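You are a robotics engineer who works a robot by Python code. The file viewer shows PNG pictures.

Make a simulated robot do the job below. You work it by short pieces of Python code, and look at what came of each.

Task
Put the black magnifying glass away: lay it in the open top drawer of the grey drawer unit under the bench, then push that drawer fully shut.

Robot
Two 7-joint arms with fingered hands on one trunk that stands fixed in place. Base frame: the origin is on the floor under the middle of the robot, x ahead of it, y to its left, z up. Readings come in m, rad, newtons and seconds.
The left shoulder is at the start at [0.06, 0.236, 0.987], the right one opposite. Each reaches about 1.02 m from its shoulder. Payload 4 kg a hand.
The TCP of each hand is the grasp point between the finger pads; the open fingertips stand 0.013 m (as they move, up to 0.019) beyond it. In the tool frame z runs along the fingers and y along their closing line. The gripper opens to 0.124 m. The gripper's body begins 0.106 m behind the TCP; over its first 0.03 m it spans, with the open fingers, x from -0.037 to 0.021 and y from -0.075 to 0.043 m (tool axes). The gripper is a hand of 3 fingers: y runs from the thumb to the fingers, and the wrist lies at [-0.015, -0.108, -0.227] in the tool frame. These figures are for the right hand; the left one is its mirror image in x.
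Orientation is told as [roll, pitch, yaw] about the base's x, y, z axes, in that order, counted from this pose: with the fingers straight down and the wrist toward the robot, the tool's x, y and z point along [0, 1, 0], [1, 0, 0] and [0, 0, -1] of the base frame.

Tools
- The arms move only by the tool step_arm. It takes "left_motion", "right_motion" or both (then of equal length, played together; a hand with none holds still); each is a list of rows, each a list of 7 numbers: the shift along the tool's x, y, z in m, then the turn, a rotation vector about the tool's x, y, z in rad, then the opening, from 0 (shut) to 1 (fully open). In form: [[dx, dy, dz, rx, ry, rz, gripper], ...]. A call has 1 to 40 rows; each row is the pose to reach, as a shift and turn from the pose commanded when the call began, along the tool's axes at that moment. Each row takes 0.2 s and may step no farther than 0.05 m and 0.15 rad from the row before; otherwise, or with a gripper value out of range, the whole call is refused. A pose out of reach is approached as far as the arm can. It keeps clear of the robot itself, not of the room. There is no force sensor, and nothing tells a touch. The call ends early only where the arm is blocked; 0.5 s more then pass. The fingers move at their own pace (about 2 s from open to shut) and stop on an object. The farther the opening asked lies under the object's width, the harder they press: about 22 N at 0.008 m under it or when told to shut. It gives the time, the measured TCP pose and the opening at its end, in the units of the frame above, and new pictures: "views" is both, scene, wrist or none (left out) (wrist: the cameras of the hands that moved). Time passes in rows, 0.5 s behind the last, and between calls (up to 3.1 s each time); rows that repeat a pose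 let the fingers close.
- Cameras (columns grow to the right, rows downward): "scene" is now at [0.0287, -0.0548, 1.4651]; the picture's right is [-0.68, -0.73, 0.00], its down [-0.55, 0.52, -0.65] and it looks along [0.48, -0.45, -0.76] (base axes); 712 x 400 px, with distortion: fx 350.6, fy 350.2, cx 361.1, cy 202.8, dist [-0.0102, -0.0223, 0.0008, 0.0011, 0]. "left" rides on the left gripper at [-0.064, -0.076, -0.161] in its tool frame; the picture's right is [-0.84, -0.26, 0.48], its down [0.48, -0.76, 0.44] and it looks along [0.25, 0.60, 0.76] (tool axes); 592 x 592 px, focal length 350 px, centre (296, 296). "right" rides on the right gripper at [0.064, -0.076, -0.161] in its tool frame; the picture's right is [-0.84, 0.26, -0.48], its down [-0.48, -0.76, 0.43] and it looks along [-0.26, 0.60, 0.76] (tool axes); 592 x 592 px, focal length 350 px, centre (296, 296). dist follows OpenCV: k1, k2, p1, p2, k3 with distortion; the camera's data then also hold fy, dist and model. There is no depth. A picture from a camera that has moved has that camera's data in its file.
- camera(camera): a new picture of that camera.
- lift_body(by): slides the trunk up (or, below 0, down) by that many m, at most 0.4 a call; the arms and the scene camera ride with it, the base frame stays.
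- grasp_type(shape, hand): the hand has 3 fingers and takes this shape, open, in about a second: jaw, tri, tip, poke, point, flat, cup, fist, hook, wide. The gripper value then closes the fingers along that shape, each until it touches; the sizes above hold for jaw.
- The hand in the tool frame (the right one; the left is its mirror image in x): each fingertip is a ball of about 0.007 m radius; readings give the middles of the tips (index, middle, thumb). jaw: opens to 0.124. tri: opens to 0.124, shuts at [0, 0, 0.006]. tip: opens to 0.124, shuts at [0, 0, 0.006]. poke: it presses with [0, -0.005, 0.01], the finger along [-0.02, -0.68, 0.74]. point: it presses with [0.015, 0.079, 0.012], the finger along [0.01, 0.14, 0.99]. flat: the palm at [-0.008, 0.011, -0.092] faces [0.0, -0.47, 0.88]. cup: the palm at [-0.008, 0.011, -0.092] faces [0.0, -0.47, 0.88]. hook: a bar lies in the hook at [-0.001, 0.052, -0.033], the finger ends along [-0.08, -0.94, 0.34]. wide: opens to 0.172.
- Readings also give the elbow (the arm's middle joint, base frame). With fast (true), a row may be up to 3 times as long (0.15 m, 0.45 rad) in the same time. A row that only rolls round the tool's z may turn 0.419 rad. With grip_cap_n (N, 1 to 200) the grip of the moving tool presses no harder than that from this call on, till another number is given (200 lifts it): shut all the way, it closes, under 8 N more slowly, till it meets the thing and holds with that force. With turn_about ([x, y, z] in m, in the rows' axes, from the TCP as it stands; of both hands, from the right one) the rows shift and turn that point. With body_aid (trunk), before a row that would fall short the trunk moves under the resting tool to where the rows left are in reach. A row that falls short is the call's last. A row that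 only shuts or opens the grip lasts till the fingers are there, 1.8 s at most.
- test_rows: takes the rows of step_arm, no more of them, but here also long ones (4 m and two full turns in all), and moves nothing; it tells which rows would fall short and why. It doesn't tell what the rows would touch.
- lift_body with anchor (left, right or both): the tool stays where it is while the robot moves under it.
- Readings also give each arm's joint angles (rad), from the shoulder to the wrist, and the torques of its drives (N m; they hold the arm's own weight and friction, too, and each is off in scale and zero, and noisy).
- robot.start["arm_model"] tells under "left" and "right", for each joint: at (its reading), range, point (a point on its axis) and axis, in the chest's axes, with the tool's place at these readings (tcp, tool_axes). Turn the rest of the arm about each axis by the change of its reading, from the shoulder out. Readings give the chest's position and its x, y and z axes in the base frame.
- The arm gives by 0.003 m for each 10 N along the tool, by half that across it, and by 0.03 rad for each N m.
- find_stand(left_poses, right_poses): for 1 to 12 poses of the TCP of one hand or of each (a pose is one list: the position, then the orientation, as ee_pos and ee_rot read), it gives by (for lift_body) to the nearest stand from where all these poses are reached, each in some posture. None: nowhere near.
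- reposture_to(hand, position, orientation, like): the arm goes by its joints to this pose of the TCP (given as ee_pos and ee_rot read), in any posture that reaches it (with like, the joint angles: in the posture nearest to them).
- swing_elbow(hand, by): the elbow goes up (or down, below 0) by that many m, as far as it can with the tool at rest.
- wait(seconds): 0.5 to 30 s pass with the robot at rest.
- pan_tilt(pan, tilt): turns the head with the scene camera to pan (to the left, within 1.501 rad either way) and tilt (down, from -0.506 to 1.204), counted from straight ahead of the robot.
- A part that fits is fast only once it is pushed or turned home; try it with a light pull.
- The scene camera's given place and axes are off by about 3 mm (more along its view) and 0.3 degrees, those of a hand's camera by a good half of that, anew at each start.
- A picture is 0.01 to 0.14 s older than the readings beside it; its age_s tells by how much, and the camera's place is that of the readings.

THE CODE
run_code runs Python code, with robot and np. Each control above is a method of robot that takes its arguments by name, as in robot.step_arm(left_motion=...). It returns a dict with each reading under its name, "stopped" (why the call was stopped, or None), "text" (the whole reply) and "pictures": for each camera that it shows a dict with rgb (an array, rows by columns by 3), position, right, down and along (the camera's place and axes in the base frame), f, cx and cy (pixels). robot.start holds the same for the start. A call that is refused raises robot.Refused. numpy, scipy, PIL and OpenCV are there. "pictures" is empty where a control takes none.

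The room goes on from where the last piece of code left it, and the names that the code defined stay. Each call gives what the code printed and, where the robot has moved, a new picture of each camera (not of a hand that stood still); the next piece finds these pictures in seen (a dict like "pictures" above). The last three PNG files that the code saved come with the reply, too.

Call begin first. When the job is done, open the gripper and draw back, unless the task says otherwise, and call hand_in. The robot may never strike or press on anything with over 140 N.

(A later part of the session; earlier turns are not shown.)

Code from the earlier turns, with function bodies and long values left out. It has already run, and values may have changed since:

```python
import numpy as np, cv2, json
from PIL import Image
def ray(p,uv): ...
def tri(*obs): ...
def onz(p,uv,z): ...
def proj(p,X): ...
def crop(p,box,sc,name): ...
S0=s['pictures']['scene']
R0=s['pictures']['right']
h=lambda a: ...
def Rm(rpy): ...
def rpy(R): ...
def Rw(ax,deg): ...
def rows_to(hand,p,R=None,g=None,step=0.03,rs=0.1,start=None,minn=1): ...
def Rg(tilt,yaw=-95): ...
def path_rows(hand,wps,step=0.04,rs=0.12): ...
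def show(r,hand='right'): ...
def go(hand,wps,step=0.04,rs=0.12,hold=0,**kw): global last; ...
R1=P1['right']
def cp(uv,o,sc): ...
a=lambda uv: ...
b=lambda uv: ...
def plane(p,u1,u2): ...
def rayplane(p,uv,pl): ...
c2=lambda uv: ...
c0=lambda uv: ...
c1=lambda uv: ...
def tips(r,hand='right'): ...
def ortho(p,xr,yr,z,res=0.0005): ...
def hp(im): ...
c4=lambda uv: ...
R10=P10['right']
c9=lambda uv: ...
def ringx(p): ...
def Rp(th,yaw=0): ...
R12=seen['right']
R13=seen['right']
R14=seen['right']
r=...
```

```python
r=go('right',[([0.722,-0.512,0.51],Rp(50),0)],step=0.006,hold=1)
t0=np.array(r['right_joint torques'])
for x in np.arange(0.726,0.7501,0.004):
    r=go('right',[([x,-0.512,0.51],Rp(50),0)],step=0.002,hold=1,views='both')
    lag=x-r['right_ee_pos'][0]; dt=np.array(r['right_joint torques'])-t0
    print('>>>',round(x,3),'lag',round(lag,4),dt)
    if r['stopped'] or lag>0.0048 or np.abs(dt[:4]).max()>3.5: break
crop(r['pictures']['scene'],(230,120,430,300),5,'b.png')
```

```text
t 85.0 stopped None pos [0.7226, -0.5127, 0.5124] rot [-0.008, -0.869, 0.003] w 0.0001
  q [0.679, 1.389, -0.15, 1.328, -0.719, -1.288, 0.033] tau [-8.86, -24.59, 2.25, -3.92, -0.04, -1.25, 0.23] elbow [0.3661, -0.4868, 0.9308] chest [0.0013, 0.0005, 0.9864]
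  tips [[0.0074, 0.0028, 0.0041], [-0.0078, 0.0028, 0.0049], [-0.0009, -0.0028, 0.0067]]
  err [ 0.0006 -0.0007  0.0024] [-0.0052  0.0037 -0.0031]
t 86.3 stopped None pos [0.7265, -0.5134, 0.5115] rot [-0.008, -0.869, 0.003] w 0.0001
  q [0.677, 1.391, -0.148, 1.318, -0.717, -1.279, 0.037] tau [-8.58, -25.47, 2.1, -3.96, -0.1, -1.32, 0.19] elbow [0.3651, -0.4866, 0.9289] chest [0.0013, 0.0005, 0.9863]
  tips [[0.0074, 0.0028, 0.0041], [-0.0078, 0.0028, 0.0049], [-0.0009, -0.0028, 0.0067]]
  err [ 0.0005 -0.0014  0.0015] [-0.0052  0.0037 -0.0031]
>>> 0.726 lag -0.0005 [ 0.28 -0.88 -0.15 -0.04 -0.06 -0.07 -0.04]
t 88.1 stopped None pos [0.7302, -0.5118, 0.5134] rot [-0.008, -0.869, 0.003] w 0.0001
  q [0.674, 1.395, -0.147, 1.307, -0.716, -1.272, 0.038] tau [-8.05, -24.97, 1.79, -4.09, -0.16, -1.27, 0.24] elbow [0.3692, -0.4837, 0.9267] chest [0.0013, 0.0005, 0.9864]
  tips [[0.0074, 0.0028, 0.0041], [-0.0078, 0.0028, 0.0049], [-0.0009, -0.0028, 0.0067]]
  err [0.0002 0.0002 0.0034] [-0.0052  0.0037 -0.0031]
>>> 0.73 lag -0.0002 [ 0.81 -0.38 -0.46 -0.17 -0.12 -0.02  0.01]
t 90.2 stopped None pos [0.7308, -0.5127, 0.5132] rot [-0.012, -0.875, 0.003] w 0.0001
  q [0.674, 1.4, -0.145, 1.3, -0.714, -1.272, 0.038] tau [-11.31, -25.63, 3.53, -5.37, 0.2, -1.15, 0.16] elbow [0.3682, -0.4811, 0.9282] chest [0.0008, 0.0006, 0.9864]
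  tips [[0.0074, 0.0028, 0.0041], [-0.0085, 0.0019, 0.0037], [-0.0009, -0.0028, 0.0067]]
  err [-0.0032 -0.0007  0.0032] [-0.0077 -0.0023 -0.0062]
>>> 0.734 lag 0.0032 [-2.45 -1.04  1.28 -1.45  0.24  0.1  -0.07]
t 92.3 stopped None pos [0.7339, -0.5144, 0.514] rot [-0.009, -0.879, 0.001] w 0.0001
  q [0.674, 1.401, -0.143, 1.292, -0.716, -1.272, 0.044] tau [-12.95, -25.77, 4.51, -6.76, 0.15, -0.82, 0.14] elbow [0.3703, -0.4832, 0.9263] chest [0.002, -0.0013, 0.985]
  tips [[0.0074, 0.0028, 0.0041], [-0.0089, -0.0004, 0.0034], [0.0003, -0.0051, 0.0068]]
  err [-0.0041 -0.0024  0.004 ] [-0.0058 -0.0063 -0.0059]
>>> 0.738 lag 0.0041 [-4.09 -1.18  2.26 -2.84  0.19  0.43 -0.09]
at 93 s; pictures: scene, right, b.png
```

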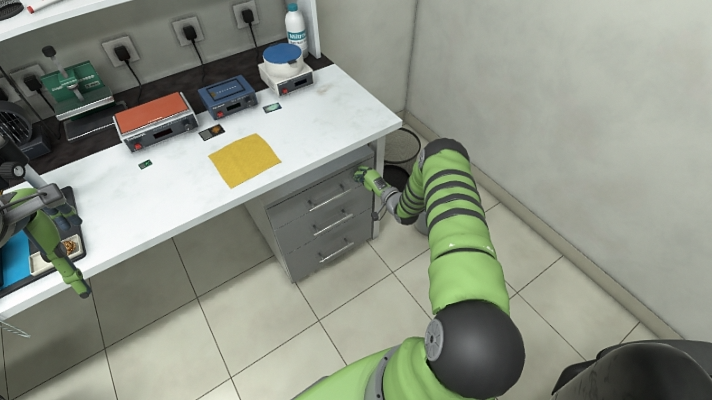

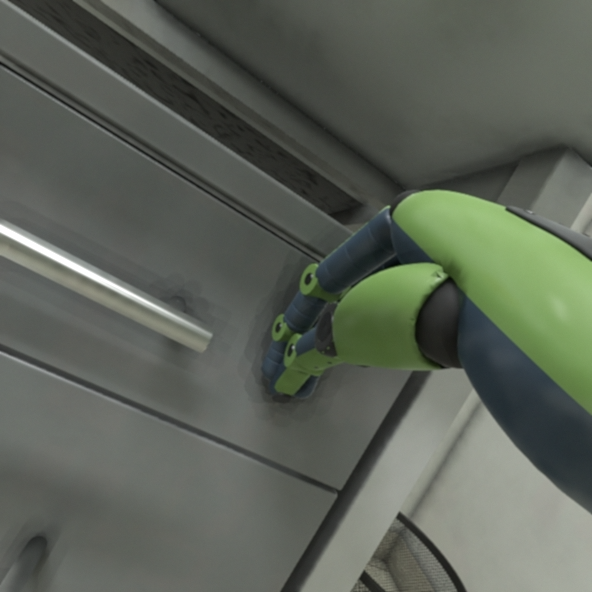

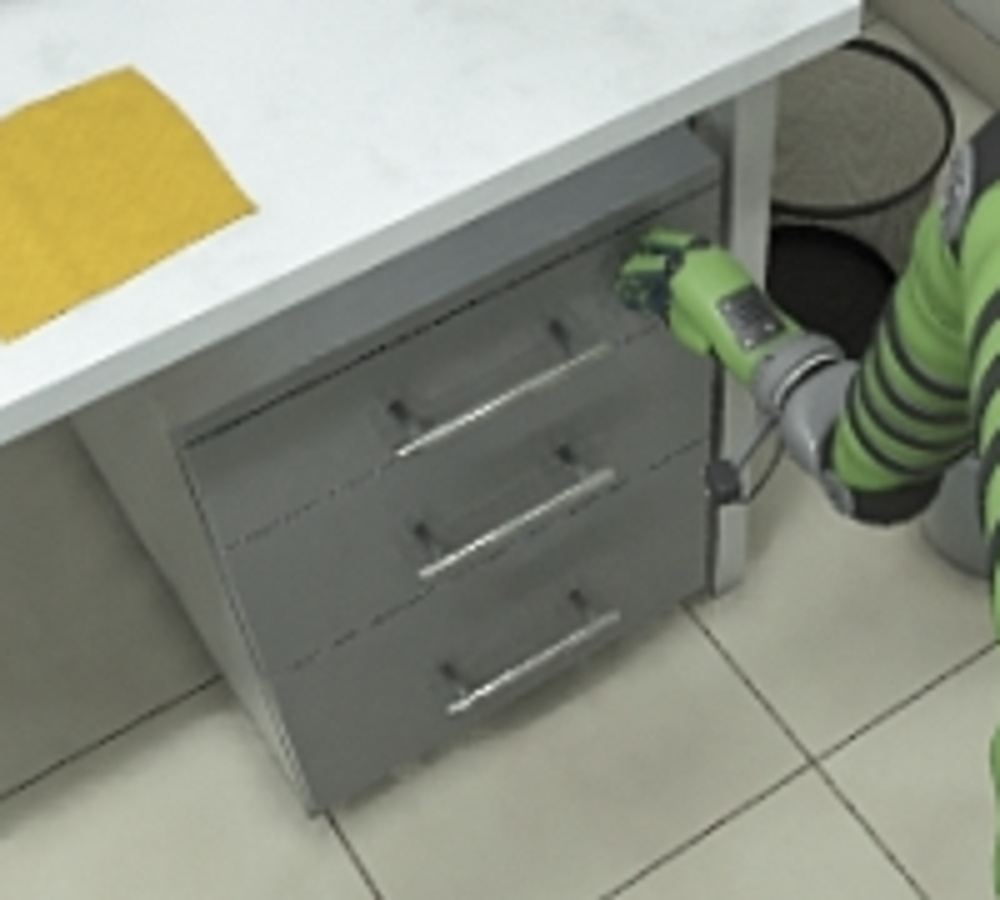

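```python
Sshut=r['pictures']['scene']
r=go('right',[([0.70,-0.512,0.51],Rp(50),0)],step=0.01,hold=2,views='both')
Image.fromarray(r['pictures']['right']['rgb']).save('a.png')
r=go('right',[([0.56,-0.50,0.55],Rp(42),0),([0.50,-0.50,0.62],Rp(32),0)],step=0.025,rs=0.06,hold=0)
r=go('right',[([0.50,-0.50,0.62],Rp(32),1)],hold=3)
robot.wait(seconds=2)
Sf=robot.camera(camera='scene')['pictures']['scene']
crop(Sf,(230,120,430,300),5,'b.png')
rr=robot.pan_tilt(pan=-0.752,tilt=0.857)
Se=rr['pictures']['scene']
Image.fromarray(np.vstack([S0['rgb'],Se['rgb']])).save('c.png')
```

```text
t 96.8 stopped None pos [0.7014, -0.5131, 0.5118] rot [-0.003, -0.87, 0.001] w 0.0001
  q [0.696, 1.368, -0.159, 1.393, -0.735, -1.333, 0.017] tau [-8.39, -24.42, 2.19, -3.36, -0.11, -1.27, 0.2] elbow [0.3624, -0.493, 0.9374] chest [0.001, 0.0004, 0.9862]
  tips [[0.0075, 0.0034, 0.0059], [-0.009, 0.0024, 0.0037], [0.0004, -0.0022, 0.0064]]
  err [ 0.0014 -0.0011  0.0018] [-0.0019  0.0027 -0.0013]
t 100.5 stopped None pos [0.4995, -0.5002, 0.6211] rot [-0.003, -0.562, 0.001] w 0.0001
  q [0.665, 0.866, -0.356, 2.178, -0.838, -1.337, -0.086] tau [-6.57, -21.11, 0.08, -0.58, -0.3, -1.21, 0.2] elbow [0.3096, -0.5154, 1.1298] chest [0.0007, 0.0003, 0.9862]
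  tips [[0.0081, 0.0048, 0.0054], [-0.009, 0.0024, 0.0037], [0.0004, -0.0022, 0.0064]]
  err [-0.0005 -0.0002  0.0011] [-0.0025 -0.0035 -0.0006]
t 106.7 stopped None pos [0.4996, -0.5001, 0.621] rot [-0.003, -0.562, 0.003] w 0.1173
  q [0.665, 0.866, -0.356, 2.178, -0.838, -1.337, -0.084] tau [-6.21, -20.85, 0.28, -0.65, -0.24, -1.32, 0.17] elbow [0.3067, -0.5125, 1.13] chest [0.0007, 0.0004, 0.9862]
  tips [[0.0085, 0.0688, 0.0049], [-0.0088, 0.0688, 0.0046], [0.0, -0.0693, 0.0016]]
  err [-0.0004 -0.0001  0.001 ] [-0.0025 -0.0035  0.0014]
at 112 s; pictures: scene, right, a.png, b.png, c.png
```

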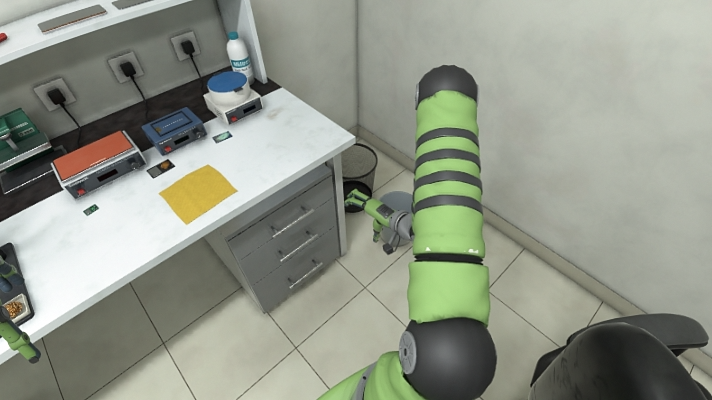

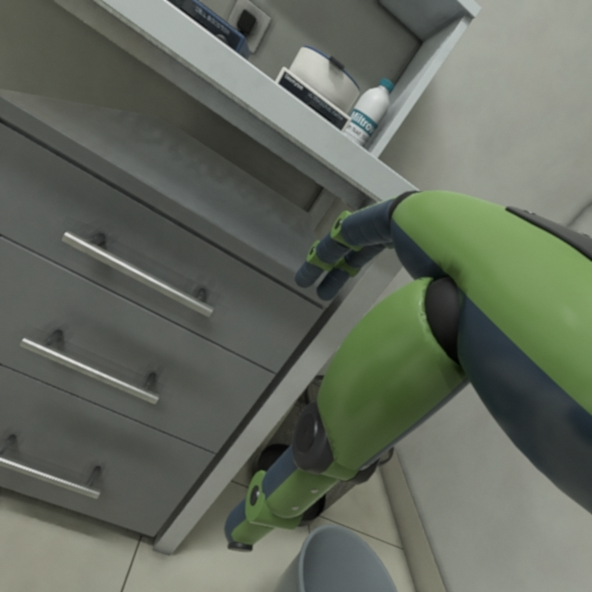

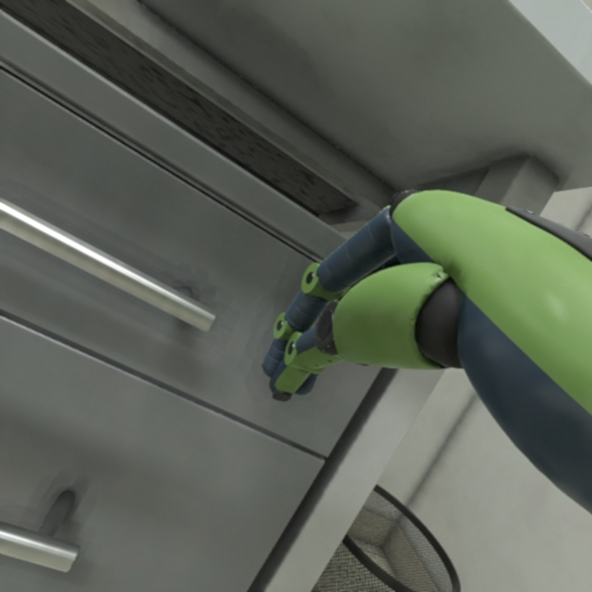

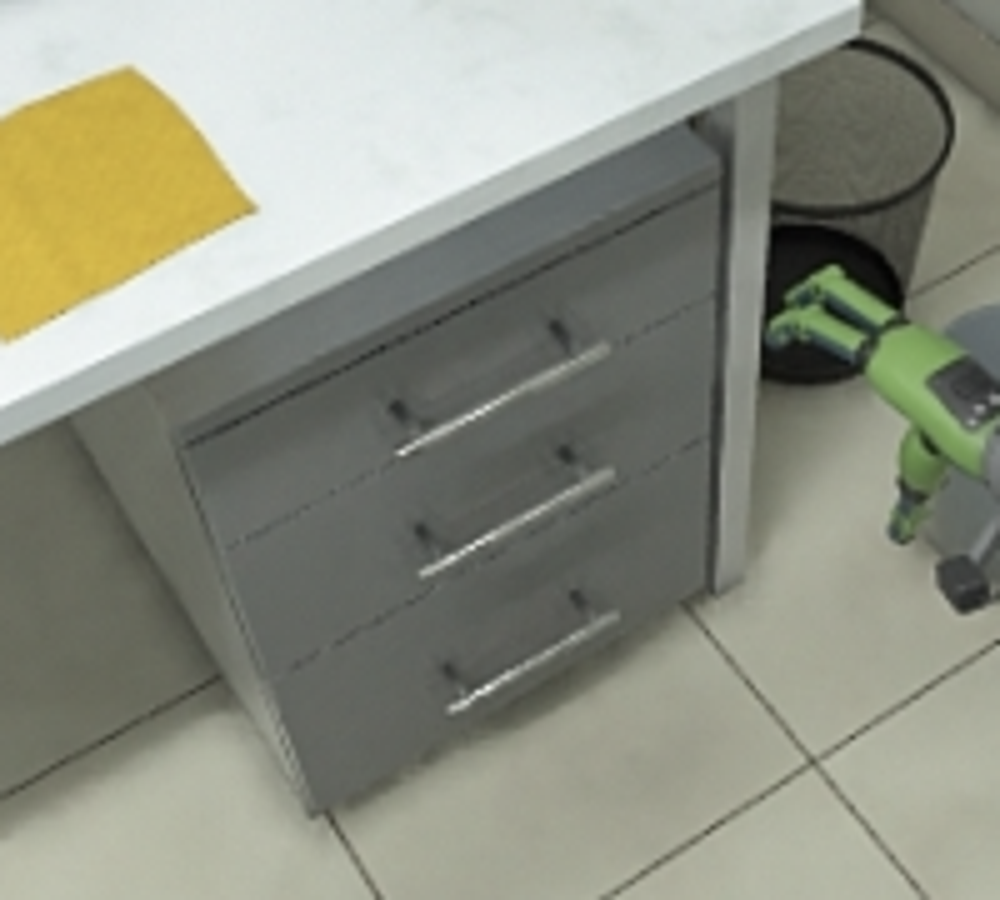

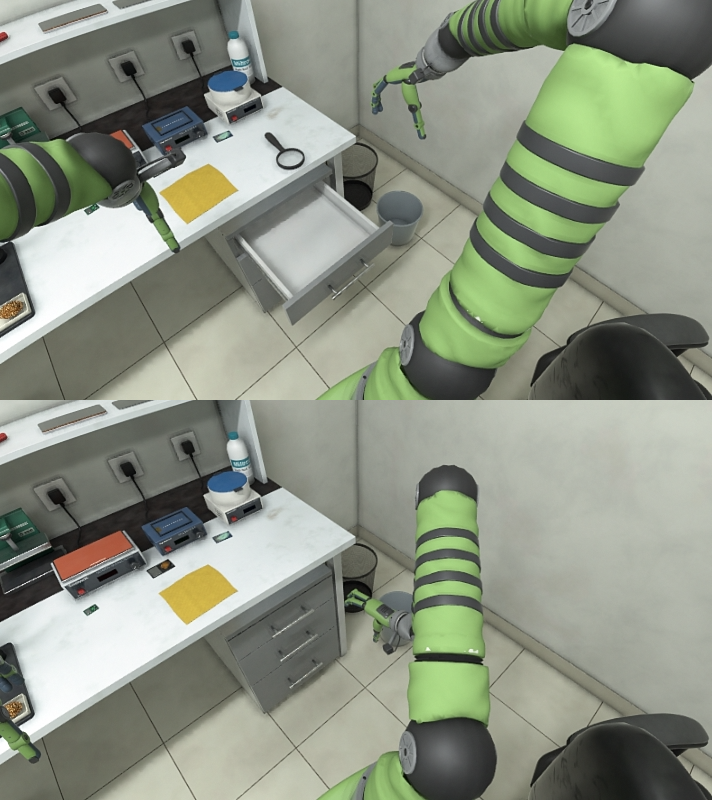

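Request:
hand_in()

```text
Handed in.
```

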